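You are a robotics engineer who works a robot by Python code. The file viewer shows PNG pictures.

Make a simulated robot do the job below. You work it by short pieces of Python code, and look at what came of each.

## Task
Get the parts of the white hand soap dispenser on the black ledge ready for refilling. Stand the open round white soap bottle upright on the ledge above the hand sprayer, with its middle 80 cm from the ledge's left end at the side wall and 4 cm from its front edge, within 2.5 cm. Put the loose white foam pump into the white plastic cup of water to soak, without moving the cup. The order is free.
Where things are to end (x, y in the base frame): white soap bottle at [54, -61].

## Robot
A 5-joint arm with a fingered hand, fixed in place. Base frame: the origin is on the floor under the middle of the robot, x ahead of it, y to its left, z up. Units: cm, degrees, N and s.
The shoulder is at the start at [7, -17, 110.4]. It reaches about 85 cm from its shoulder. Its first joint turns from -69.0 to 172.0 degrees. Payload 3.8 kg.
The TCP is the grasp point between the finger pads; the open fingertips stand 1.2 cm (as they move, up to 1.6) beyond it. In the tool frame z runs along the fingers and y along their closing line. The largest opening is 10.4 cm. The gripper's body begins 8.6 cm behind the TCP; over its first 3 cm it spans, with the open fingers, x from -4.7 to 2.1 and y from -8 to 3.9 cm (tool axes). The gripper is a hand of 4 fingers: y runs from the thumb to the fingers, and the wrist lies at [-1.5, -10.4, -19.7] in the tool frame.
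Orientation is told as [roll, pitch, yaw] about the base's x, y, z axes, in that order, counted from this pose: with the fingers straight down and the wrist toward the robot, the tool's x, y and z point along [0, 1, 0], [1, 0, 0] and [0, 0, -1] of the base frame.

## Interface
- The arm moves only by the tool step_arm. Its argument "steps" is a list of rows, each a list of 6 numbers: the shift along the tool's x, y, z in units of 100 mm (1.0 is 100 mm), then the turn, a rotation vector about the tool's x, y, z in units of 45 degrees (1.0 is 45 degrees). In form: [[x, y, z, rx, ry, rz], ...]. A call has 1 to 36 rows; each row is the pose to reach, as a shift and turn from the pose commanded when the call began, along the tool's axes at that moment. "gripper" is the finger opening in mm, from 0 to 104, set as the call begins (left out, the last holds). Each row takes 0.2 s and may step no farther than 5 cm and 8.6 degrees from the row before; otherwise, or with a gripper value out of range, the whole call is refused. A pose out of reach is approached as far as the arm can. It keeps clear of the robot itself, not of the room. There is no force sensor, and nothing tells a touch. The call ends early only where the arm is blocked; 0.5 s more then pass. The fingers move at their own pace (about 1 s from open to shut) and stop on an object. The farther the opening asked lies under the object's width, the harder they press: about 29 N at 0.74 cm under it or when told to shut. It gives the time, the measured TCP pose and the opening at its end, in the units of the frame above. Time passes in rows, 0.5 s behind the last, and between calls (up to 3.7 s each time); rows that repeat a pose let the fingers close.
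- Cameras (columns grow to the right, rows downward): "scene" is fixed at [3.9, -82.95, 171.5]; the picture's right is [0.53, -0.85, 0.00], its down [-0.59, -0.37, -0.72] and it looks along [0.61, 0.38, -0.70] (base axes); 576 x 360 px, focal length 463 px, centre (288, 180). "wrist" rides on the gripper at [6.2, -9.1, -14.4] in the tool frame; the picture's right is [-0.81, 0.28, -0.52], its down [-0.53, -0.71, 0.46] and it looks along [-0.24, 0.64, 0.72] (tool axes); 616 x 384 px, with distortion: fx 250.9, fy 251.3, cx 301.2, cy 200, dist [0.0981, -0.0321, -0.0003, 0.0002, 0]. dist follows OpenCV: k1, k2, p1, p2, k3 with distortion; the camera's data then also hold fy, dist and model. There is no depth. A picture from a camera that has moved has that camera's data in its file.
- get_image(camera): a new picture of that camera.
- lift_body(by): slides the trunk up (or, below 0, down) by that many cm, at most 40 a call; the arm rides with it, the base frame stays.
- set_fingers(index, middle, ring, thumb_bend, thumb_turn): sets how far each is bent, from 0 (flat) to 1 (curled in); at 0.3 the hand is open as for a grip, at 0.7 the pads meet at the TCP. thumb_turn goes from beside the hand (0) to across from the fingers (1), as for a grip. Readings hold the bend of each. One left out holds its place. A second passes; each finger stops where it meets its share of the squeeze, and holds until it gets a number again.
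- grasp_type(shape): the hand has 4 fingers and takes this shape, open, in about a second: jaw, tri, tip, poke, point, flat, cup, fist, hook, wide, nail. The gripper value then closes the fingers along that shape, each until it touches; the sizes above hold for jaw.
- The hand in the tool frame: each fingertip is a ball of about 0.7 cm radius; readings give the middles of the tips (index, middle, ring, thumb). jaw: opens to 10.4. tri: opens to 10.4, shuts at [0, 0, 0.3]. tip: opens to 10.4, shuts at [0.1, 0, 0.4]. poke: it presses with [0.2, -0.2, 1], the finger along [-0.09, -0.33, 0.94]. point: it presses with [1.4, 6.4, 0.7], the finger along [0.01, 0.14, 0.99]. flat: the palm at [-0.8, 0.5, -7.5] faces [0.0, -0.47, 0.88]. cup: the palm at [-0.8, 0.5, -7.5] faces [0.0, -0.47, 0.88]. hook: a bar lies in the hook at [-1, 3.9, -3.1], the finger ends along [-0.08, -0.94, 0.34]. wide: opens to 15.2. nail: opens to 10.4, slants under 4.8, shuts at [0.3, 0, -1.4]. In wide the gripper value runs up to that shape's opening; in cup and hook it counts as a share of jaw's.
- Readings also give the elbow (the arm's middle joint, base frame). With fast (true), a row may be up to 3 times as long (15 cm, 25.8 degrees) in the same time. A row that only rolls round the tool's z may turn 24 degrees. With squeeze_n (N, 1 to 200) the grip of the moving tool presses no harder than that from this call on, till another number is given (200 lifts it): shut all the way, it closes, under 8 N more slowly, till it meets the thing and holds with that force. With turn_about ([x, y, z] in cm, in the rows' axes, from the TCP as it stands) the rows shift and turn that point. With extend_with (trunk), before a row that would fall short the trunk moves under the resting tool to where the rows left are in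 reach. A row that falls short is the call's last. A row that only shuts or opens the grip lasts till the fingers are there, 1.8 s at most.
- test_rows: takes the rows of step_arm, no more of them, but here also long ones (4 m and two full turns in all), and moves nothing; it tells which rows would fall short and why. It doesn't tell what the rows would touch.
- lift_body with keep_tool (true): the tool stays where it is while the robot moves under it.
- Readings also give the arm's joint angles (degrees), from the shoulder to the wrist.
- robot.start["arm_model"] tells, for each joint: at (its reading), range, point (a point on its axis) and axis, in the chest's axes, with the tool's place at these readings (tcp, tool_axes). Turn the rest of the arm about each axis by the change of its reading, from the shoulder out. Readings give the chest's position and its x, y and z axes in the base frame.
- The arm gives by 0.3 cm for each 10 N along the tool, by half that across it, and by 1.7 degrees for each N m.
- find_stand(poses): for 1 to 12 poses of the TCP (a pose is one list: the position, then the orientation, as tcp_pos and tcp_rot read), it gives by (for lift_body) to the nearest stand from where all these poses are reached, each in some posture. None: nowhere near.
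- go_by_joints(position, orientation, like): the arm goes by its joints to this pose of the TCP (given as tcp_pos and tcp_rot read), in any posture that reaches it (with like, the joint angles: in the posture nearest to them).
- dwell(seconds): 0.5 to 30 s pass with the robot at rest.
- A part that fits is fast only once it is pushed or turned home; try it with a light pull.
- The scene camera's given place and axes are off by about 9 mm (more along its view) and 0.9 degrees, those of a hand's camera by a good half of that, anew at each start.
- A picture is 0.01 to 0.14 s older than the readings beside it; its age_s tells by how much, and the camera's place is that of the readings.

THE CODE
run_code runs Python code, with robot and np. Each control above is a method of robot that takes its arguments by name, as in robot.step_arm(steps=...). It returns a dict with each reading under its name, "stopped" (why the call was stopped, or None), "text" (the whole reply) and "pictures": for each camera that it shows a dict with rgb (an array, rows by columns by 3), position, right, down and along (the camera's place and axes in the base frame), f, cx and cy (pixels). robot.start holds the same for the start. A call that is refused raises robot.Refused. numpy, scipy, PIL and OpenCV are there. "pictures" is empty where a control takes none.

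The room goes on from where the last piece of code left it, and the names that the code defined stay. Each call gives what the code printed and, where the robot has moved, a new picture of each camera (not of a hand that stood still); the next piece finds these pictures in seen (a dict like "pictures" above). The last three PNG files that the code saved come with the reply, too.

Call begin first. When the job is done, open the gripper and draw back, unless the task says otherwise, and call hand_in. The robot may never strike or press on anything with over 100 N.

Request:
begin()

```text
The code runs in /workdir/runs/start0.
t: 0.0
tcp_pos: [61.34, -32.57, 131.87]
tcp_rot: [-0.1, -0.1, 0.0]
opening: 10.34
shape: jaw
bend: [0.3, 0.3, 0.3, 0.3, 0.97]
fingertips: [[0.58, 5.76, 0.27], [-1.15, 5.87, 0.37], [-2.78, 5.92, 0.06], [0.04, -5.91, 0.23]]
joint angles: [127.0, 15.9, 0.0, 13.2, 0.0, -103.2, -15.9]
elbow: [31.22, -26.35, 132.52]
trunk travel left (down, up): [-55.6, 38.4]
chest position: [0.06, -0.09, 110.39]
chest axes: [[1.0, 0.0, -0.0001], [0.0, 1.0, 0.0002], [0.0001, -0.0002, 1.0]]
at 0 s; pictures: scene, wrist
```

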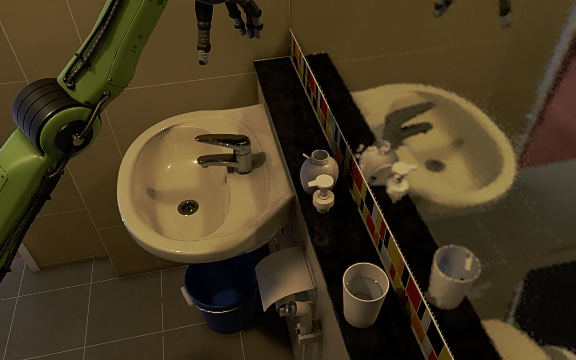

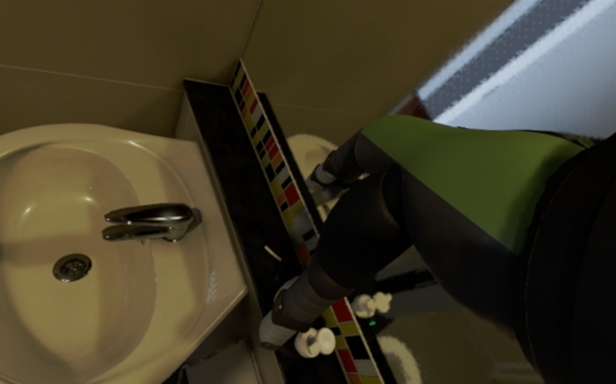

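```python
import json
from PIL import Image
s=robot.start
for k,v in s.items():
    if k!='pictures': print(k, v)
for c,p in s['pictures'].items():
    print(c,{k:v for k,v in p.items() if k!='rgb'})
im=Image.fromarray(s['pictures']['scene']['rgb'])
im.resize((1728,1080),Image.LANCZOS).save('a.png')
im.crop((270,120,420,240)).resize((1200,960),Image.LANCZOS).save('b.png')
Image.fromarray(s['pictures']['wrist']['rgb']).resize((1540,960),Image.LANCZOS).save('c.png')
```

```text
stopped None
text t: 0.0
tcp_pos: [61.34, -32.57, 131.87]
tcp_rot: [-0.1, -0.1, 0.0]
opening: 10.34
shape: jaw
bend: [0.3, 0.3, 0.3, 0.3, 0.97]
fingertips: [[0.58, 5.76, 0.27], [-1.15, 5.87, 0.37], [-2.78, 5.92, 0.06], [0.04, -5.91, 0.23]]
joint angles: [127.0, 15.9, 0.0, 13.2, 0.0, -103.2, -15.9]
elbow: [31.22, -26.35, 132.52]
trunk travel left (down, up): [-55.6, 38.4]
chest position: [0.06, -0.09, 110.39]
chest axes: [[1.0, 0.0, -0.0001], [0.0, 1.0, 0.0002], [0.0001, -0.0002, 1.0]]
t 0.0
tcp_pos [61.34, -32.57, 131.87]
tcp_rot [-0.1, -0.1, 0.0]
opening 10.34
shape jaw
bend [0.3, 0.3, 0.3, 0.3, 0.97]
fingertips [[0.58, 5.76, 0.27], [-1.15, 5.87, 0.37], [-2.78, 5.92, 0.06], [0.04, -5.91, 0.23]]
joint angles [127.0, 15.9, 0.0, 13.2, 0.0, -103.2, -15.9]
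elbow [31.22, -26.35, 132.52]
trunk travel left (down, up) [-55.6, 38.4]
chest position [0.06, -0.09, 110.39]
chest axes [[1.0, 0.0, -0.0001], [0.0, 1.0, 0.0002], [0.0001, -0.0002, 1.0]]
arm_model {'at': [126.99, 15.86, 0.0, 13.17, 0.0, -103.16, -15.86], 'range': [[-66.0, 170.0], [-23.0, 147.0], [0.0, 0.0], [2.0, 144.0], [0.0, 0.0], [-115.0, 115.0], [-172.0, 172.0]], 'point': [[6.99, -10.02, 0.01], [6.99, -16.94, 0.01], [14.82, -19.72, 5.91], [31.3, -26.21, 22.03], [39.1, -28.81, 26.88], [50.87, -33.94, 41.25], [54.18, -33.94, 36.86]], 'axis': [[0.0, -1.0, 0.0002], [0.6017, -0.0002, -0.7988], [0.0, 0.0, 0.0], [-0.2183, -0.962, -0.1642], [0.0, 0.0, 0.0], [-0.2183, -0.962, -0.1642], [0.6018, -0.0002, -0.7986]], 'slides': [False, False, False, False, False, False, False], 'tcp': [61.32, -32.44, 21.53], 'tool_axes': [[0.0001, 1.0, -0.0002], [1.0, -0.0001, 0.0], [0.0, -0.0002, -1.0]]}
scene {'position': array([  3.9 , -82.95, 171.5 ]), 'right': array([ 0.5342, -0.8453,  0.    ]), 'down': array([-0.588 , -0.3716, -0.7184]), 'along': array([ 0.6073,  0.3838, -0.6956]), 'f': 462.7, 'cx': 288.0, 'cy': 180.0, 'age_s': 0.116}
wrist {'position': array([ 52.33, -26.16, 146.12]), 'right': array([ 0.2745, -0.8102,  0.518 ]), 'down': array([-0.7143, -0.5324, -0.4543]), 'along': array([ 0.6439, -0.2453, -0.7248]), 'f': 250.9, 'cx': 301.2, 'cy': 200.0, 'fy': 251.3, 'dist': array([ 0.0981, -0.0321, -0.0003,  0.0002,  0.    ]), 'model': 'radial', 'age_s': 0.027}
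at 0 s; pictures: a.png, b.png, c.png
```

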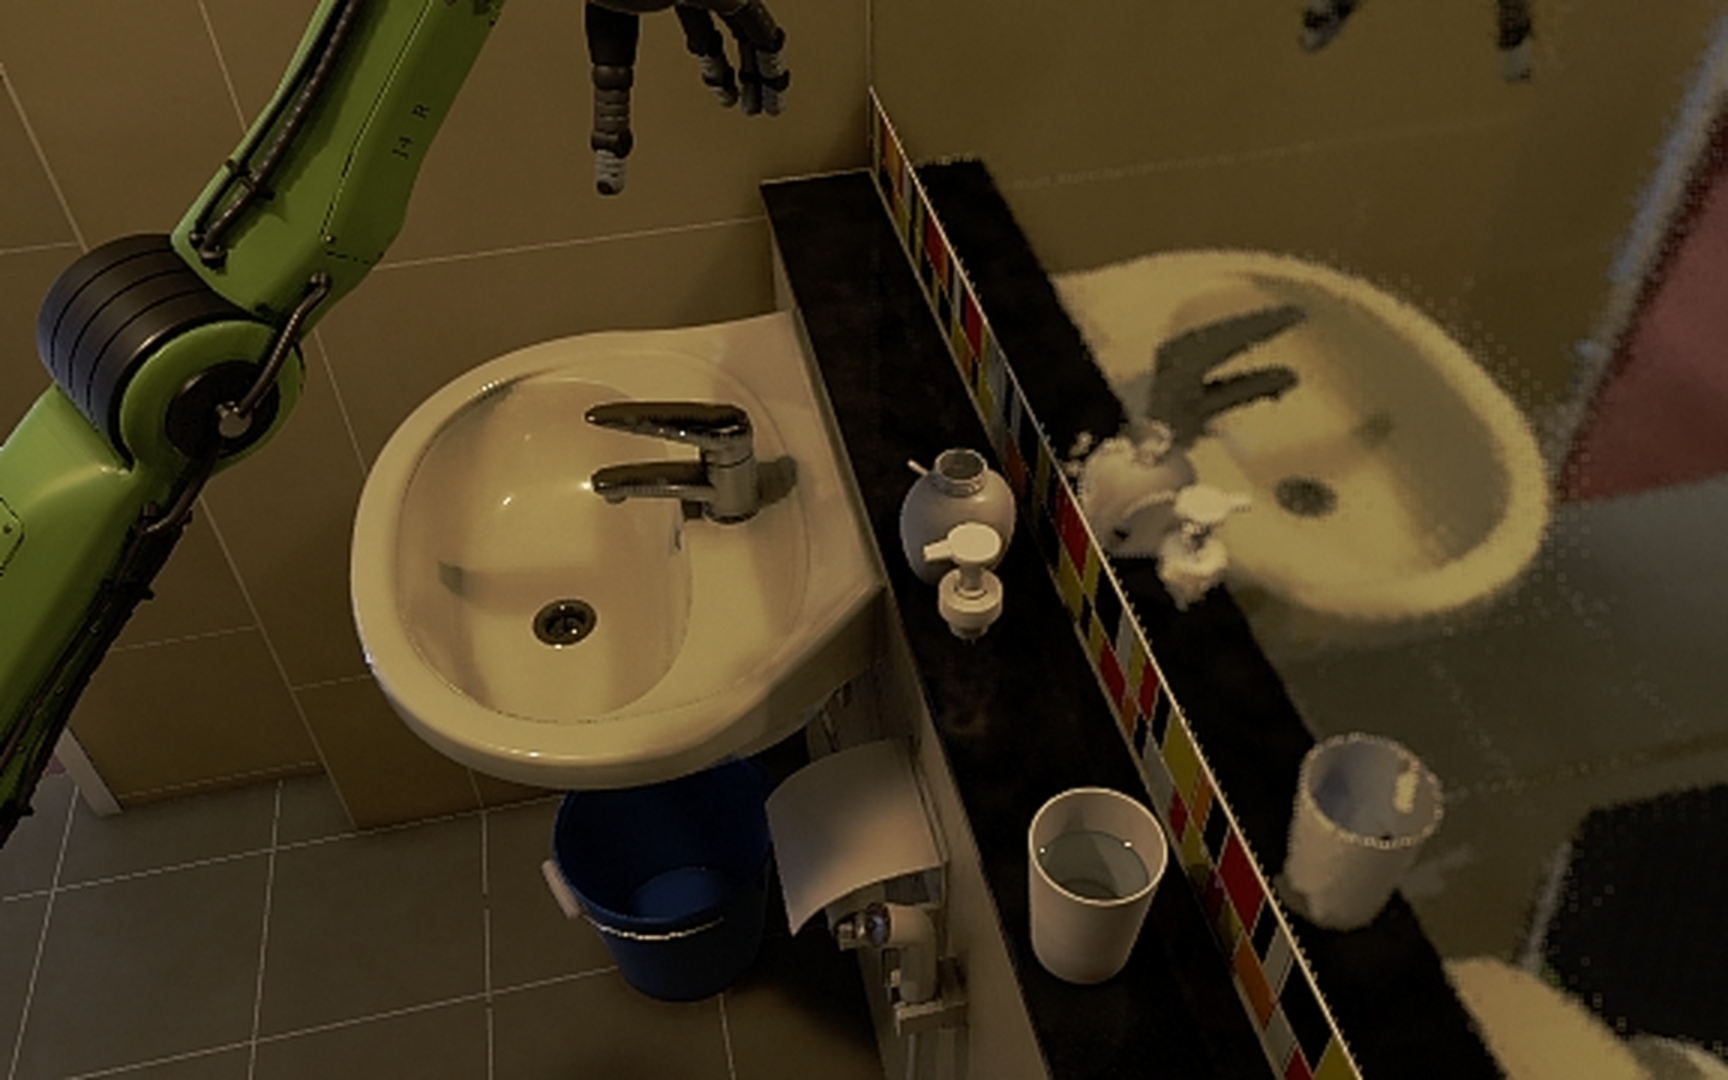

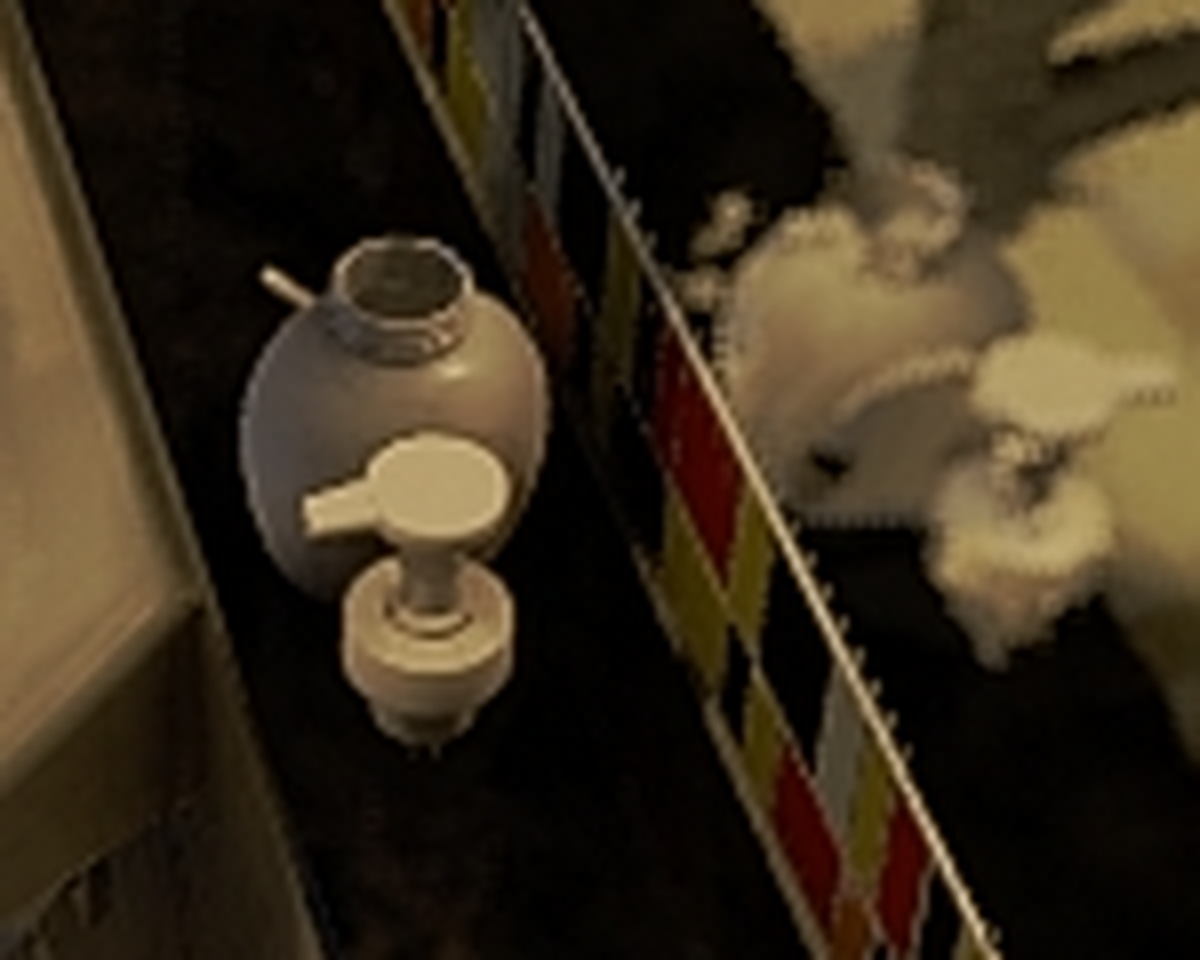

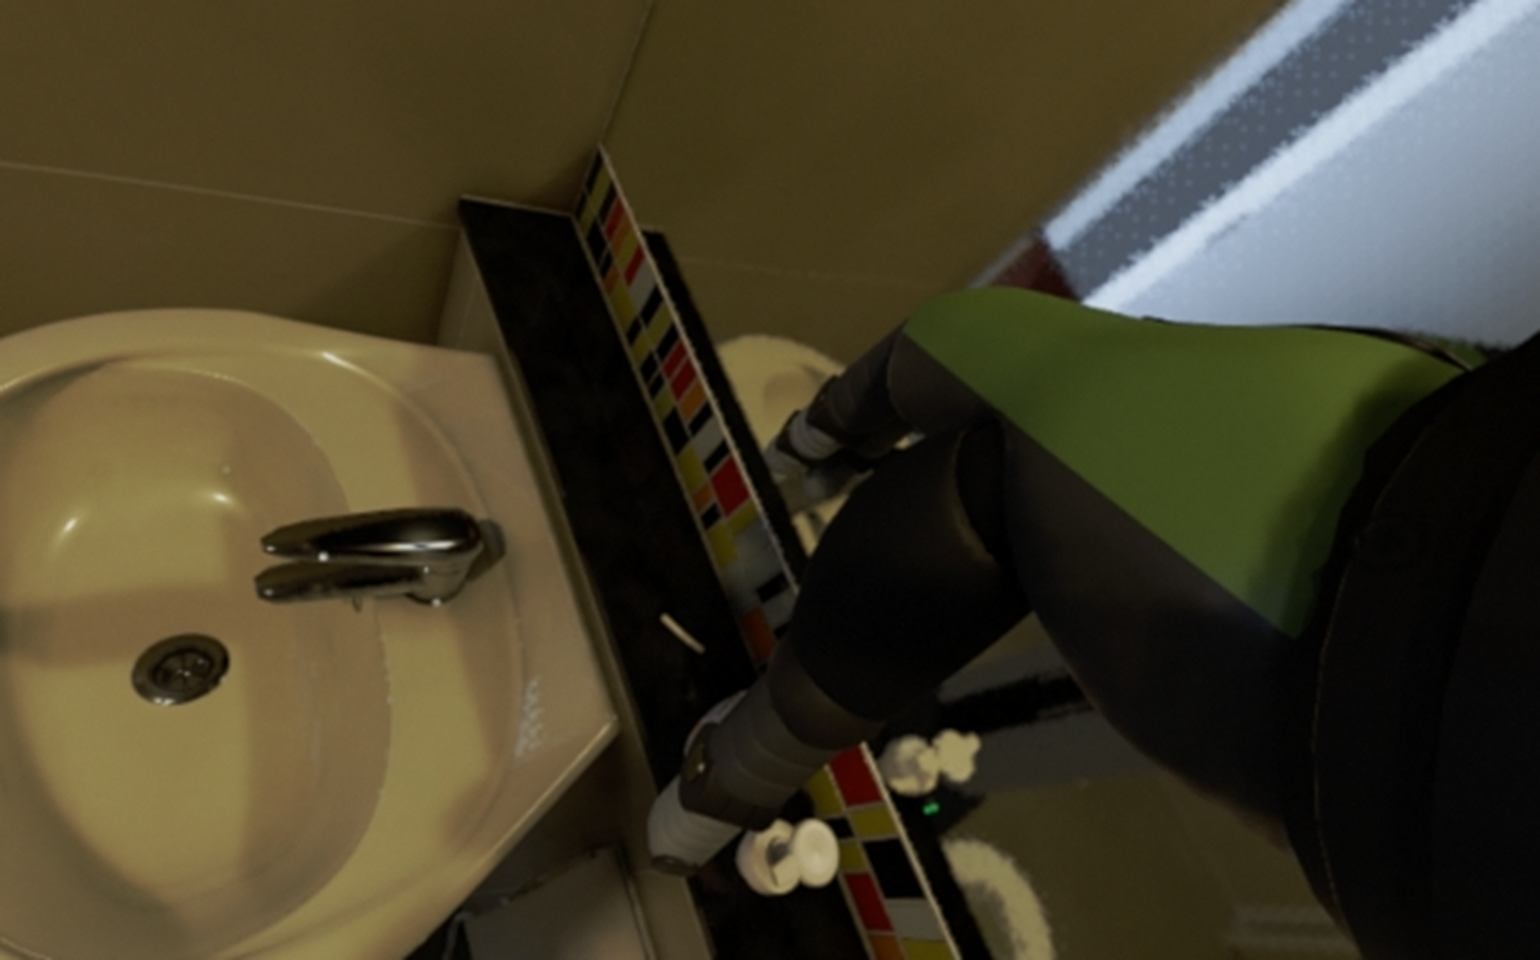

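```python
import cv2
from scipy.spatial.transform import Rotation as Rot
from scipy.optimize import least_squares
np.set_printoptions(precision=2,suppress=True,linewidth=150)
def ray(p,u,v):
    fy=p.get('fy',p['f'])
    if 'dist' in p and p['dist'] is not None:
        K=np.array([[p['f'],0,p['cx']],[0,fy,p['cy']],[0,0,1.]])
        x,y=cv2.undistortPointsIter(np.array([[[u,v]]],float),K,np.array(p['dist'],float),None,None,(3,100,1e-9))[0,0]
    else:
        x,y=(u-p['cx'])/p['f'],(v-p['cy'])/fy
    d=np.array(p['along'])+x*np.array(p['right'])+y*np.array(p['down'])
    return np.array(p['position'],float),d/np.linalg.norm(d)
def proj(p,X):
    X=np.atleast_2d(np.array(X,float))-np.array(p['position'])
    z=X@p['along'];x=X@p['right']/z;y=X@p['down']/z
    if 'dist' in p and p['dist'] is not None:
        k1,k2,p1,p2,k3=p['dist'];r2=x*x+y*y;f=1+k1*r2+k2*r2*r2+k3*r2**3
        x,y=x*f+2*p1*x*y+p2*(r2+2*x*x),y*f+p1*(r2+2*y*y)+2*p2*x*y
    return np.stack([p['cx']+p['f']*x,p['cy']+p.get('fy',p['f'])*y],1)
def tri(rs):
    A=np.zeros((3,3));b=np.zeros(3)
    for o,d in rs:
        M=np.eye(3)-np.outer(d,d);A+=M;b+=M@o
    X=np.linalg.solve(A,b)
    return X,np.array([np.linalg.norm(np.cross(X-o,d)) for o,d in rs])
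def onz(p,u,v,z):
    o,d=ray(p,u,v);return o+d*(z-o[2])/d[2]
S0=s['pictures']['scene'];W0=s['pictures']['wrist']
for n,a,b in [('FL',(760/3,183/3),(460/2.5,197/2.5)),('BL',(870/3,170/3),(573/2.5,214/2.5)),('tiletop',(871/3,88/3),(600/2.5,147/2.5)),('pump top',(270+438/8,120+488/8),(818/2.5,852/2.5)),('drain',(565/3,622/3),(181/2.5,668/2.5)),('stick',(270+265/8,120+272/8),(663/2.5,616/2.5)),('sinkcorner',(886/3,582/3),(616/2.5,718/2.5)),('lever',(586/3,415/3),(262/2.5,544/2.5))]:
    print(n,*tri([ray(S0,a[0]-.5,a[1]-.5),ray(W0,b[0]-.5,b[1]-.5)]))
am=s['arm_model']
Q0=np.array(am['at']);PT=np.array(am['point']);AX=np.array(am['axis']);RNG=np.array(am['range'])
T0=np.array(am['tcp']);R0=np.array(am['tool_axes']).T
CH=np.array(s['chest position'])
def fk(q,ch=None,full=False):
    ch=CH if ch is None else ch
    R=np.eye(3);t=np.zeros(3);pts=[]
    for i in range(7):
        pts.append(R@PT[i]+t+ch)
        if np.linalg.norm(AX[i])<.5: continue
        Ri=Rot.from_rotvec(AX[i]/np.linalg.norm(AX[i])*np.radians(q[i]-Q0[i])).as_matrix()
        t=R@(PT[i]-Ri@PT[i])+t;R=R@Ri
    if full: return R@T0+t+ch,R@R0,np.array(pts)
    return R@T0+t+ch,R@R0
RB=np.array([[0,1,0],[1,0,0],[0,0,-1.]]).T
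def rpy2R(r): return Rot.from_euler('xyz',r,degrees=True).as_matrix()@RB
def R2rpy(R): return Rot.from_matrix(R@RB.T).as_euler('xyz',degrees=True)
print(fk(Q0))
```

```text
FL [112.71  -0.21  93.79] [0.42 0.42]
BL [121.87  -8.89  93.83] [0.17 0.17]
tiletop [121.64  -9.12 103.5 ] [0.26 0.26]
pump top [ 64.77 -53.08 105.97] [0.13 0.13]
drain [66.2  -7.7  70.36] [0.65 0.65]
stick [ 79.67 -39.14  95.77] [0.27 0.27]
sinkcorner [ 72.64 -41.02  88.46] [0.51 0.51]
lever [ 69.96 -12.02  95.78] [0.52 0.52]
(array([ 61.38, -32.53, 131.92]), array([[ 0.,  1.,  0.],
       [ 1., -0., -0.],
       [-0.,  0., -1.]]))
at 0 s; pictures: none, as the robot has not moved
```

```python
for z in (94,95,96,97):
    FL=onz(S0,760/3-.5,183/3-.5,z);F2=onz(S0,1048/3-.5,1075/3-.5,z);BL=onz(S0,870/3-.5,170/3-.5,z)
    d=(F2-FL);d/=np.linalg.norm(d);n=np.array([-d[1],d[0],0])
    print(z,FL,F2,BL,d,n,(BL-FL)@n,'target',FL+80*d+4*n)
    print('  pump base',onz(S0,270+423/8-.5,120+725/8-.5,z),'cup base',onz(S0,1080/3-.5,945/3-.5,z))
def crop(p,box,sc,name,gain=1.0,gamma=1.0,grid=True):
    from PIL import ImageDraw
    a=p['rgb'].astype(float)/255
    a=np.clip((a*gain)**gamma,0,1)
    im=Image.fromarray((a*255).astype(np.uint8)).crop(box)
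    im=im.resize((im.width*sc,im.height*sc),Image.BICUBIC)
    if grid:
        d=ImageDraw.Draw(im)
        for u in range((box[0]+9)//10*10,box[2],10):
            x=(u-box[0]+.5)*sc;d.line([(x,0),(x,8)],fill=(0,255,0));d.text((x+2,8),str(u),fill=(0,255,0))
        for v in range((box[1]+9)//10*10,box[3],10):
            y=(v-box[1]+.5)*sc;d.line([(0,y),(8,y)],fill=(0,255,0));d.text((10,y-5),str(v),fill=(0,255,0))
    if name: im.save(name)
    return im
crop(S0,(280,130,380,230),10,'a.png',1.2,.6)
crop(S0,(310,240,430,360),8,'b.png',1.2,.6)
crop(S0,(220,0,500,360),3,'c.png',1.2,.5)
```

```text
94 [113.08  -0.29  94.  ] [ 39.91 -72.59  94.  ] [121.91  -8.96  94.  ] [-0.71 -0.7   0.  ] [ 0.7  -0.71  0.  ] 12.372598834030628 target [ 58.99 -59.37  94.  ]
  pump base [ 67.45 -51.96  94.  ] cup base [ 48.37 -70.51  94.  ]
95 [111.67  -1.36  95.  ] [ 39.45 -72.73  95.  ] [120.38  -9.92  95.  ] [-0.71 -0.7   0.  ] [ 0.7  -0.71  0.  ] 12.212952397462491 target [ 57.58 -60.43  95.  ]
  pump base [ 66.63 -52.36  95.  ] cup base [ 47.79 -70.67  95.  ]
96 [110.26  -2.42  96.  ] [ 38.98 -72.86  96.  ] [118.86 -10.87  96.  ] [-0.71 -0.7   0.  ] [ 0.7  -0.71  0.  ] 12.05330596089435 target [ 56.17 -61.5   96.  ]
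  pump base [ 65.81 -52.76  96.  ] cup base [ 47.22 -70.83  96.  ]
97 [108.85  -3.49  97.  ] [ 38.52 -72.99  97.  ] [117.34 -11.83  97.  ] [-0.71 -0.7   0.  ] [ 0.7  -0.71  0.  ] 11.893659524326214 target [ 54.76 -62.57  97.  ]
  pump base [ 64.99 -53.16  97.  ] cup base [ 46.65 -70.99  97.  ]
at 0 s; pictures: a.png, b.png, c.png
```

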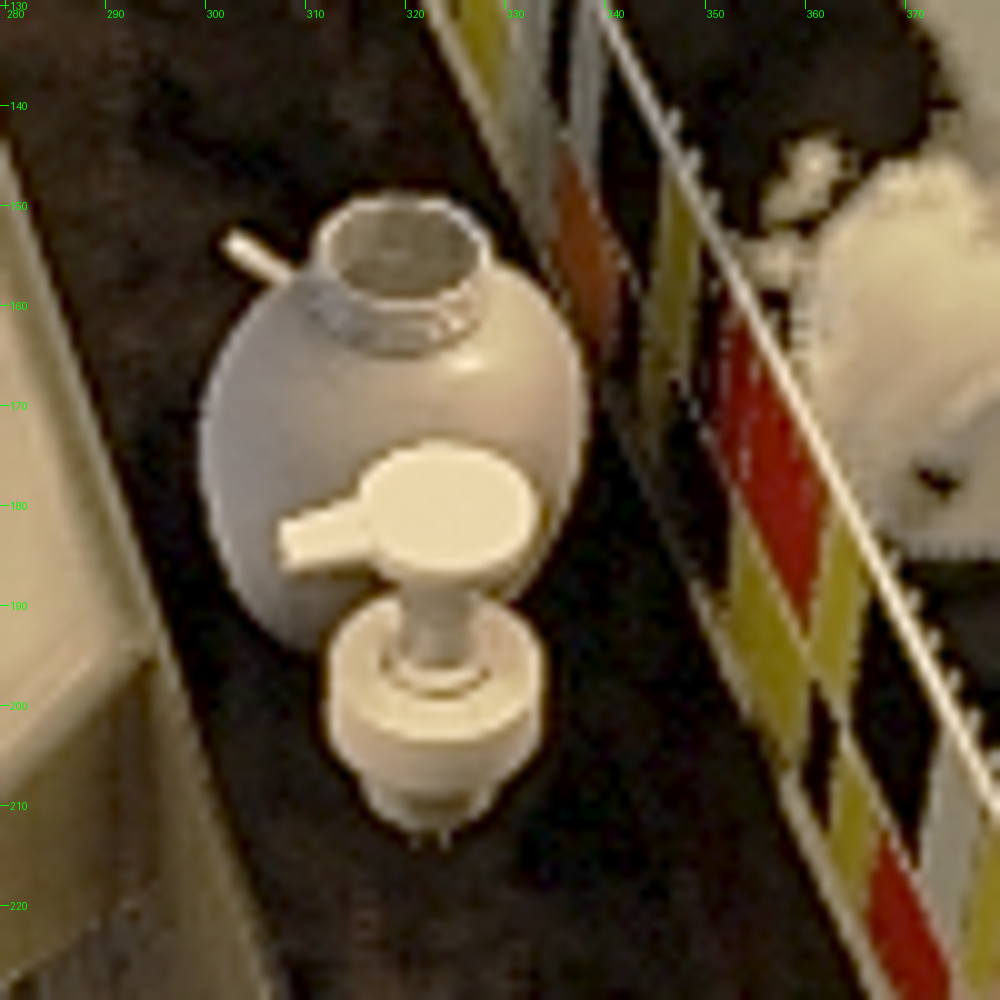

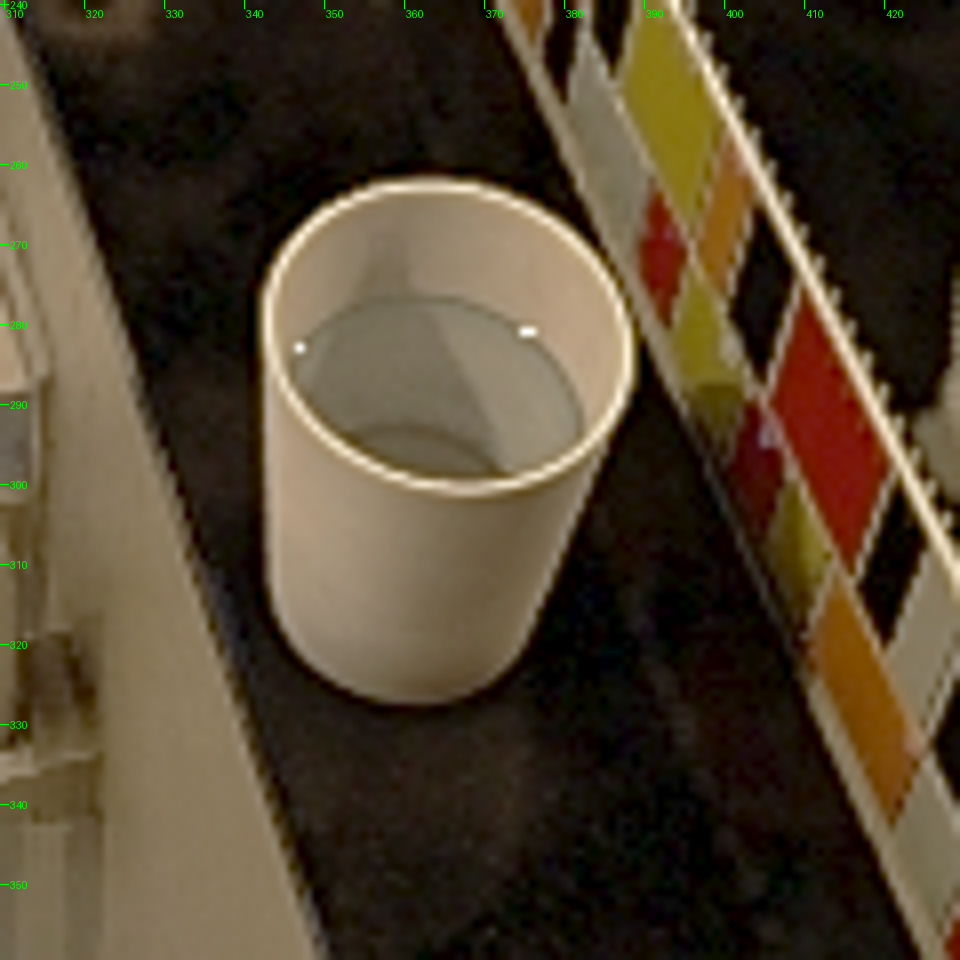

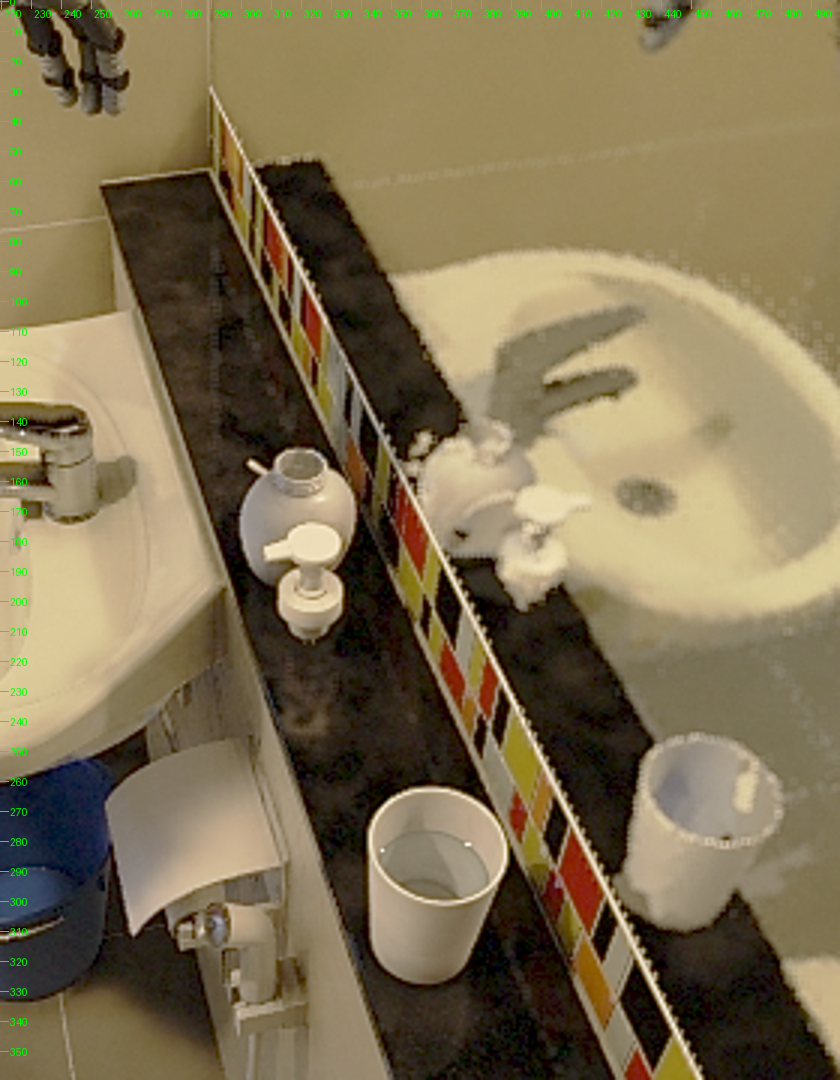

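```python
J=[0,1,3,5,6]
def full(x):
    q=np.zeros(7);q[J]=x[:5];return q
LO=RNG[J,0]+2;HI=RNG[J,1]-2
def ik6(p,R,q0,h0=110.4,hl=(60,148),wh=0.0):
    def f(x):
        t,Rr=fk(full(x),np.array([CH[0],CH[1],x[5]]))
        return np.r_[t-p,np.degrees(Rot.from_matrix(Rr@R.T).as_rotvec())*.3,wh*(x[5]-h0)]
    x0=np.r_[np.clip(np.array(q0)[J],LO+.01,HI-.01),np.clip(h0,hl[0]+.01,hl[1]-.01)]
    r=least_squares(f,x0,bounds=(np.r_[LO,hl[0]],np.r_[HI,hl[1]]))
    return full(r.x),r.x[5],np.linalg.norm(r.fun[:6])
for name,p in [('pump',[64.8,-53,103]),('cup',[46.5,-71,105])]:
  for pitch in (0,-20,-40,-60):
    for yaw in (-90,-75,-60,-45,-30,-15,0,15,30,45):
        R=rpy2R([0,pitch,yaw])
        best=None
        for q0,h0 in [(Q0,110),([60,30,0,60,0,-60,0],130),([30,40,0,60,0,0,0],140),([90,50,0,40,0,-90,0],100)]:
            q,h,e=ik6(np.array(p),R,q0,h0)
            if best is None or e<best[2]-1e-3: best=(q,h,e)
        q,h,e=best
        if e<1: print(name,pitch,yaw,q[J],round(h,1),round(e,2))
```

```text
pump 0 -60 [ 52.4   32.56  53.64 -79.34  37.86] 131.1 0.95
pump 0 -45 [ 73.39  33.78  53.14 -93.21  15.32] 112.5 0.0
pump 0 -30 [ 94.12  33.03  35.31 -91.83  -3.72] 102.3 0.0
pump 0 -15 [112.33  33.76   4.   -77.64 -20.59] 101.1 0.02
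pump -20 -45 [ 56.53  36.71  78.82 -86.13  23.16] 111.5 0.0
pump -20 -30 [ 96.56  32.45  51.16 -89.78  -4.18] 89.7 0.0
pump -20 -15 [125.29  32.05   6.43 -72.3  -21.43] 84.8 0.0
pump -40 -30 [ 99.59  31.52  57.88 -79.13  -5.12] 79.0 0.0
pump -40 -15 [134.05  29.85   4.   -58.36 -21.45] 72.5 0.72
pump -60 -30 [104.64  29.92  55.68 -61.39  -7.29] 68.4 0.0
pump -60 -15 [ 17.08  57.28  88.57 -16.36  54.12] 114.1 0.0
cup 0 -90 [ 59.21  55.8   55.05 -98.38  44.72] 118.8 0.0
cup 0 -75 [ 72.64  56.34  53.53 -99.25  24.38] 110.6 0.0
cup 0 -60 [ 85.81  55.47  47.03 -97.8    5.75] 105.4 0.0
cup 0 -45 [ 98.48  54.54  36.49 -95.01 -11.51] 102.4 0.0
cup 0 -30 [110.19  54.63  21.74 -90.1  -27.87] 102.4 0.0
cup 0 -15 [-57.69 112.52  41.75  38.55 124.89] 129.6 0.0
cup 0 0 [-53.19 116.21  24.21  64.46 116.07] 118.0 0.49
cup -20 -90 [ 30.74  59.22  75.67 -90.71  64.12] 124.3 0.65
cup -20 -75 [ 59.92  60.36  75.03 -96.29  31.3 ] 105.3 0.0
cup -20 -60 [ 83.13  56.46  65.39 -94.78   6.83] 95.8 0.0
cup -20 -45 [103.45  52.8   50.14 -92.04 -12.76] 90.1 0.0
cup -20 -30 [121.56  51.48  29.57 -87.17 -29.22] 88.1 0.0
cup -20 -15 [-34.8   93.99  58.58  18.86 102.39] 131.6 0.0
cup -20 0 [-32.99 100.77  43.77  46.23 100.78] 122.2 0.0
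cup -40 -75 [ 34.38  70.78  91.01 -86.37  53.11] 105.6 0.0
cup -40 -60 [ 79.41  58.35  76.92 -84.49   9.24] 88.2 0.0
cup -40 -45 [109.33  50.12  54.93 -81.06 -15.11] 79.1 0.0
cup -40 -30 [134.4   47.56  25.   -73.69 -31.99] 75.9 0.0
cup -40 -15 [-6.42 64.88 47.47 26.36 67.43] 139.1 0.0
cup -40 0 [-13.    82.16  45.3   44.7   82.16] 125.5 0.0
cup -60 -75 [-15.17 101.11  96.91 -84.18 107.37] 107.8 0.12
cup -60 -60 [ 70.07  63.69  84.73 -68.26  17.93] 82.7 0.0
cup -60 -45 [118.2   46.07  49.76 -62.73 -20.05] 67.9 0.0
cup -60 -30 [151.5   44.66   4.   -48.11 -38.41] 65.9 0.19
cup -60 -15 [ -2.75 123.14  33.14  38.99 122.59] 74.2 0.0
cup -60 0 [  7.   105.02  40.47  49.53 105.02] 88.7 0.0
at 0 s; pictures: none, as the robot has not moved
```

```python
st=dict(s)
VIEWS=[('scene',S0,dict(s)),('wrist',W0,dict(s))]
def upd(r,show=True):
    global st
    st=r
    if show: print('t',r['t'],'pos',r['tcp_pos'],'rot',r['tcp_rot'],'open',r['opening'],'q',r['joint angles'],'chest',r['chest position'][2],'stopped',r['stopped'])
    return r
def cur(): return np.array(st['tcp_pos'],float),rpy2R(st['tcp_rot'])
def ik5(p,R,q0,h,w=(.3,.3,.03)):
    ch=np.array([CH[0],CH[1],h])
    def f(x):
        t,Rr=fk(full(x),ch)
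        return np.r_[(t-p)*3,np.degrees(Rot.from_matrix(Rr@R.T).as_rotvec())*np.array(w)]
    r=least_squares(f,np.clip(np.array(q0)[J],LO+.01,HI-.01),bounds=(LO,HI))
    q=full(r.x);t,Rr=fk(q,ch)
    return q,t,Rr
def rel(p0,R0_,p,R):
    return list(np.r_[R0_.T@(p-p0)/10,np.degrees(Rot.from_matrix(R0_.T@R).as_rotvec())/45])
def jrows(qt,step=2.5,ang=5):
    q0=np.array(st['joint angles']);ch=np.array(st['chest position'])
    p0,Ra=fk(q0,ch)
    n=1
    while True:
        P=[fk(q0+(qt-q0)*i/n,ch) for i in range(n+1)]
        if all(np.linalg.norm(P[i+1][0]-P[i][0])<=step and np.degrees(Rot.from_matrix(P[i][1].T@P[i+1][1]).magnitude())<=ang for i in range(n)): break
        n+=1
    return [rel(p0,Ra,p,R) for p,R in P[1:]],P
D=np.array([-.711,-.703,0]);N=np.array([.703,-.711,0])
q,t,Rr=ik5(np.array([54,-50,124.]),rpy2R([0,0,-30]),[90,33,0,35,0,-90,0],110.4)
print(q,t,R2rpy(Rr),fk(q,full=True)[2])
rows,P=jrows(q)
for p,R in P: print(p,R2rpy(R),p@N)
print(robot.test_rows(steps=rows)['text'])
```

```text
[ 116.29   34.1     0.     28.14    0.   -113.    -28.09] [ 54.13 -50.11 124.11] [ 0.52  6.33 -6.49] [[  7.05 -10.11 110.4 ]
 [  7.05 -17.03 110.4 ]
 [ 14.62 -22.74 114.14]
 [ 30.95 -36.06 125.51]
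 [ 37.19 -41.33 130.46]
 [ 45.77 -50.85 144.84]
 [ 48.57 -51.13 140.11]]
[ 61.35 -32.57 131.93] [-0.01 -0.   -0.  ] 66.28861729979143
[ 60.91 -34.66 131.13] [ 0.24  0.65 -0.64] 67.46337727021196
[ 60.37 -36.73 130.29] [ 0.45  1.31 -1.3 ] 68.55812500064818
[ 59.75 -38.77 129.44] [ 0.61  1.98 -1.98] 69.56865235841762
[ 59.04 -40.77 128.56] [ 0.72  2.67 -2.69] 70.49114368239057
[ 58.23 -42.74 127.67] [ 0.78  3.37 -3.41] 71.3221908975491
[ 57.34 -44.66 126.78] [ 0.79  4.08 -4.15] 72.05880622909777
[ 56.36 -46.53 125.88] [ 0.75  4.82 -4.91] 72.69843246831437
[ 55.28 -48.35 124.99] [ 0.66  5.56 -5.69] 73.23895075777364
[ 54.13 -50.11 124.1 ] [ 0.52  6.33 -6.49] 73.678685879087
every row is in reach
fingertips at the last pose, as now bent (base frame): [[59.9, -50.1, 123.2], [59.8, -51.8, 123.0], [59.6, -53.5, 123.4], [48.3, -49.3, 124.5]]
at 0 s; pictures: scene, wrist
```

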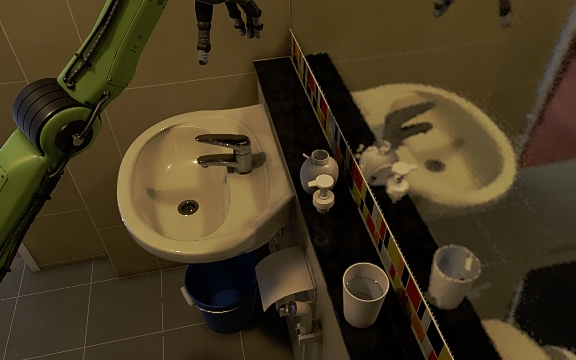

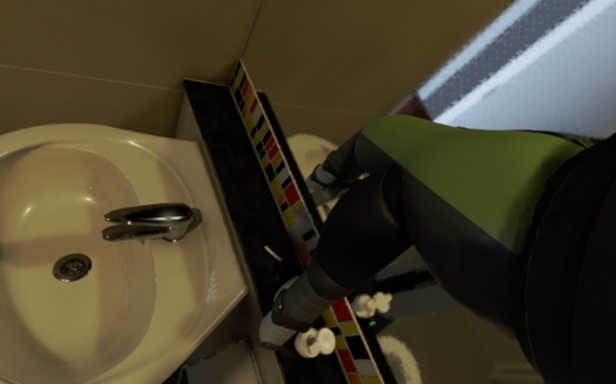

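```python
def snap(tag=None):
    out={}
    for c in ('scene','wrist'):
        r=robot.get_image(camera=c);p=r['pictures'][c];out[c]=p
    V[tag if tag else len(V)]=dict(out,st={k:v for k,v in st.items() if k!='pictures'})
    return out
V={'0':dict(scene=S0,wrist=W0,st={k:v for k,v in s.items() if k!='pictures'})}
upd(robot.step_arm(steps=rows+[rows[-1]]))
o=snap('1')
crop(o['wrist'],(0,0,616,384),2,'a.png',1.2,.6)
```

```text
t 2.4 pos [54.03, -50.04, 124.23] rot [0.7, 6.3, -6.4] open 10.34 q [116.5, 34.1, 0.0, 28.2, 0.0, -113.3, -28.0] chest 110.39 stopped None
at 2 s; pictures: scene, wrist, a.png
```

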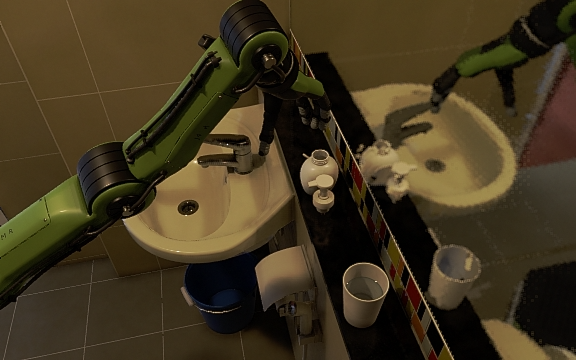

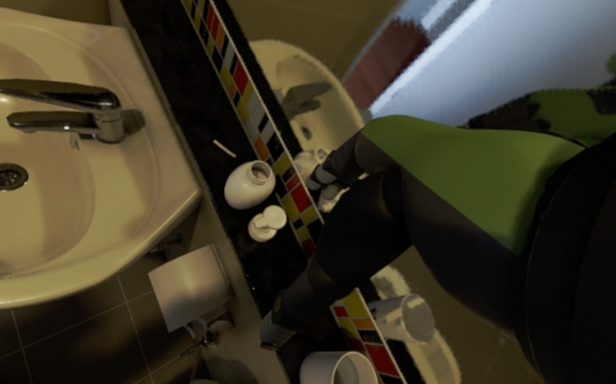

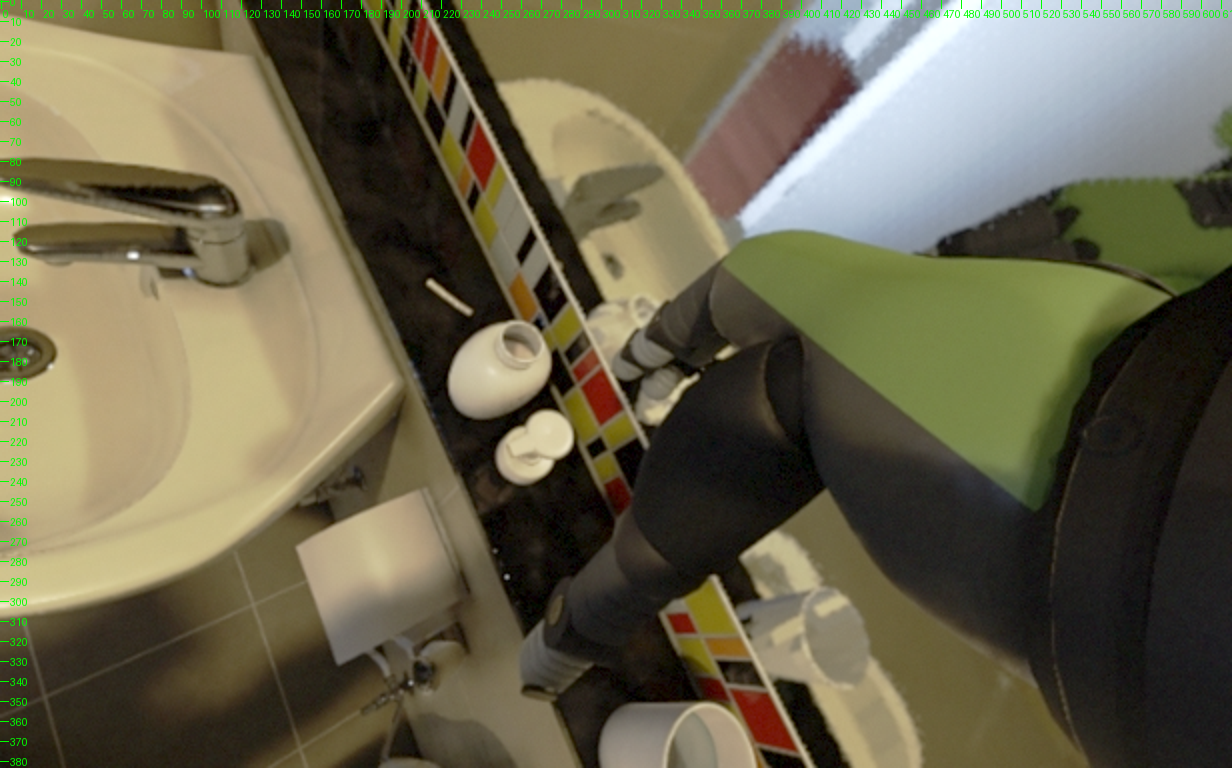

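```python
def goq(q,step=2.5,ang=5,show=True,**kw):
    rows,P=jrows(np.array(q,float),step,ang)
    assert len(rows)<=35
    return upd(robot.step_arm(steps=rows+[rows[-1]],**kw),show)
def plan(p,rpy,w=(.3,.3,.03)):
    q,t,Rr=ik5(np.array(p,float),rpy2R(rpy),st['joint angles'],st['chest position'][2],w)
    rows,P=jrows(q)
    print('plan',q[J],t,R2rpy(Rr),'max n',max(p@N for p,R in P),'min z',min(p[2] for p,R in P),len(rows))
    return q
q=plan([42,-60,119],[0,0,-45]);goq(q);o=snap('2')
crop(o['wrist'],(0,0,616,384),2,'a.png',1.2,.6)
q=plan([42,-50,111],[0,-15,-45])
```

```text
plan [ 134.1    51.2     4.   -112.06  -68.21] [ 42.02 -60.06 119.05] [ 1.31  1.9  22.98] max n 73.62561053923902 min z 119.04552559547889 8
t 5.1 pos [42.19, -59.95, 118.99] rot [1.1, 2.0, 23.1] open 10.34 q [134.0, 51.0, 0.0, 3.9, 0.0, -111.8, -68.3] chest 110.39 stopped None
plan [ 118.31   45.62    4.   -113.    -37.  ] [ 46.7  -54.66 111.73] [16.   22.69  2.8 ] max n 72.34394124626716 min z 111.73123119113404 7
at 5 s; pictures: scene, wrist, a.png
```

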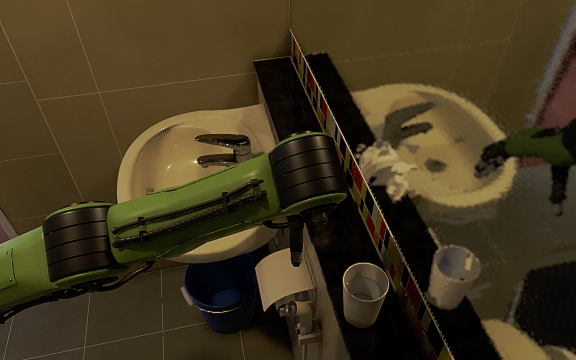

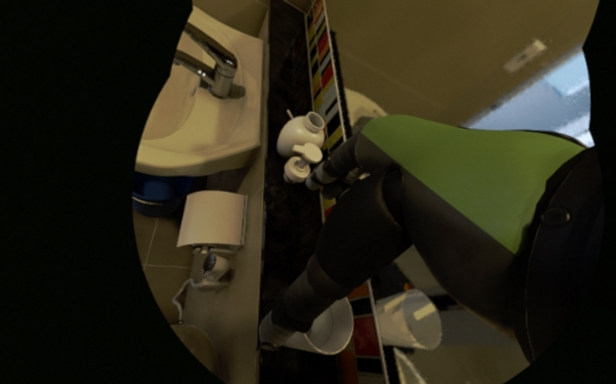

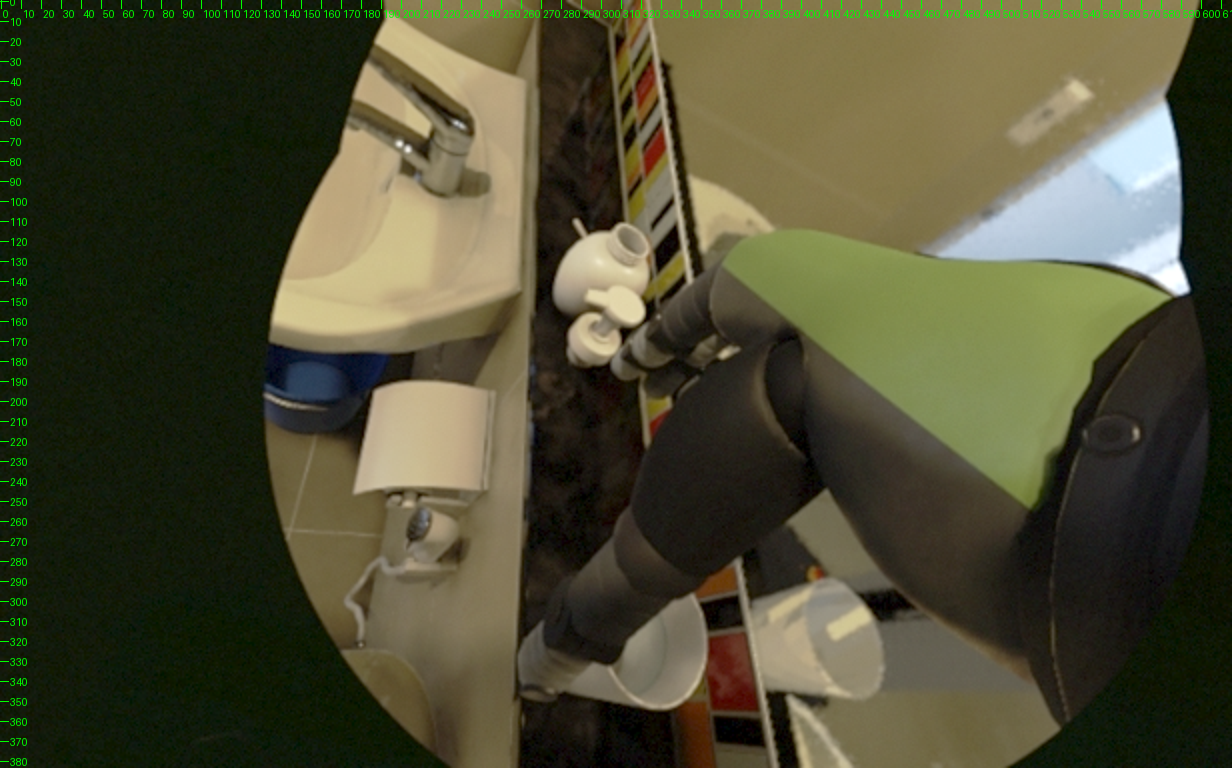

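```python
CAMP=np.array([6.2,-9.1,-14.4])
pw,Rw=np.array(s['tcp_pos']),rpy2R(s['tcp_rot'])
CAMR=Rw.T@np.array([W0['right'],W0['down'],W0['along']]).T
CAMP=Rw.T@(W0['position']-pw);print(CAMP,CAMR)
def camat(p,R):
    Rc=R@CAMR
    return dict(W0,position=p+R@CAMP,right=Rc[:,0],down=Rc[:,1],along=Rc[:,2])
OBJ=np.array([[71,-46,101],[65,-53,101],[46.5,-71,101]])
for p,rpy in [([50,-45,108],[0,-30,-40]),([52,-42,106],[0,-35,-35]),([45,-52,108],[0,-30,-50]),([35,-62,110],[0,-25,-65]),([35,-75,118],[0,0,-75]),([54,-60,118],[0,0,-50]),([28,-72,112],[0,-20,-75])]:
    q,h,e=ik6(np.array(p,float),rpy2R(rpy),[80,40,0,60,0,-90,0])
    t,Rr,pts=fk(q,np.array([0,0,h]),True)
    print(p,rpy,q[J],round(h,1),round(e,2),'elbow',pts[3],proj(camat(t,Rr),OBJ).round().tolist())
```

```text
[  6.39  -8.99 -14.28] [[-0.81 -0.53 -0.24]
 [ 0.28 -0.72  0.64]
 [-0.52  0.45  0.73]]
[50, -45, 108] [0, -30, -40] [  42.9    45.03  126.13 -113.     30.13] 110.4 2.44 elbow [ 25.49 -40.96  94.89] [[172.0, 161.0], [240.0, 203.0], [377.0, 296.0]]
[52, -42, 106] [0, -35, -35] [  55.56   38.63  124.06 -113.     19.73] 101.4 1.62 elbow [ 30.54 -38.14  88.83] [[218.0, 182.0], [276.0, 221.0], [417.0, 322.0]]
[45, -52, 108] [0, -30, -50] [  82.04   47.17  103.19 -113.      6.33] 89.1 3.19 elbow [ 30.26 -41.84  88.82] [[30.0, 127.0], [142.0, 182.0], [333.0, 284.0]]
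[35, -62, 110] [0, -25, -65] [  85.73   61.57   94.73 -113.      4.63] 90.8 3.32 elbow [ 23.34 -46.8   92.53] [[3458.0, 1064.0], [-131.0, 101.0], [209.0, 229.0]]
[35, -75, 118] [0, 0, -75] [  82.97   66.53   55.04 -105.73   10.75] 116.0 0.0 elbow [ 20.78 -48.09 117.25] [[64861.0, -2459.0], [1129.0, 152.0], [118.0, 252.0]]
[54, -60, 118] [0, 0, -50] [  83.93   44.49   58.53 -107.41    7.08] 116.1 0.0 elbow [ 31.39 -40.73 116.52] [[18.0, 192.0], [130.0, 228.0], [322.0, 310.0]]
[28, -72, 112] [0, -20, -75] [  85.22   72.1    80.88 -112.54    5.42] 97.6 0.0 elbow [ 17.64 -49.25  99.72] [[-4753916079.0, -786975847.0], [161504.0, 25818.0], [50.0, 189.0]]
at 5 s; pictures: none, as the robot has not moved
```

```python
def plan6(p,rpy,q0=None):
    q,h,e=ik6(np.array(p,float),rpy2R(rpy) if np.size(rpy)==3 else rpy,st['joint angles'] if q0 is None else q0,st['chest position'][2])
    print('plan6',q[J],round(h,1),round(e,2));return q,h,e
def lift_to(h,**kw):
    return upd(robot.lift_body(by=float(h-st['chest position'][2]),**kw))
q,h,e=plan6([52,-58,118],[0,0,-52],[80,40,0,60,0,-90,0])
lift_to(h)
rows,P=jrows(q)
print(max(p@N for p,R in P),min(p[2] for p,R in P),len(rows))
if e<.3 and max(p@N for p,R in P)<80 and min(p[2] for p,R in P)>115:
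    goq(q);o=snap('3')
    crop(o['wrist'],(0,0,616,384),2,'a.png',1.2,.6)
```

```text
plan6 [  82.28   44.81   65.61 -113.      8.99] 114.9 0.73
t 6.3 pos [42.26, -60.04, 123.54] rot [1.1, 2.0, 22.9] open 10.34 q [134.0, 51.0, 0.0, 4.0, 0.0, -111.9, -68.2] chest 114.93 stopped None
78.48031862882758 118.00995037480916 20
at 6 s; pictures: scene, wrist
```

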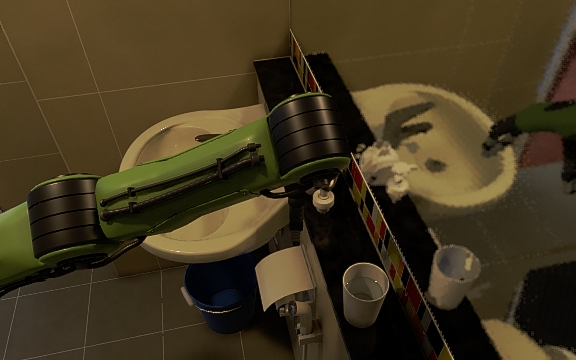

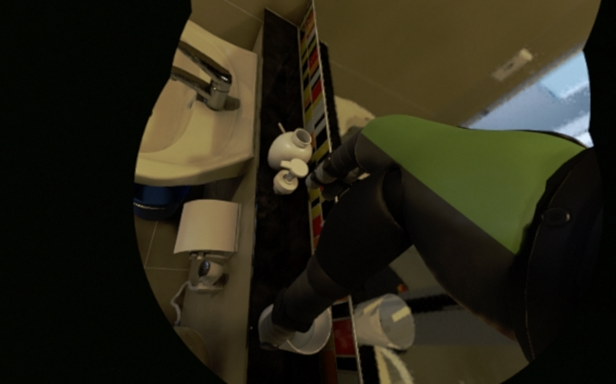

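```python
snap('2b')
q=plan([53,-58.5,118],[0,-4,-50],w=(.3,.3,.3))
rows,P=jrows(q)
if max(p@N for p,R in P)<80 and min(p[2] for p,R in P)>115:
    goq(q);o=snap('3')
    crop(o['wrist'],(0,0,616,384),2,'a.png',1.2,.6)
```

```text
plan [  80.29   44.69   68.38 -111.51    8.64] [ 53.02 -58.5  118.02] [ -1.24  -3.41 -50.82] max n 78.8815047614336 min z 118.01769774711713 20
t 10.9 pos [52.94, -58.43, 117.93] rot [-1.3, -3.4, -50.5] open 10.34 q [80.4, 44.7, 0.0, 68.4, 0.0, -111.6, 8.4] chest 114.94 stopped None
at 11 s; pictures: scene, wrist, a.png
```

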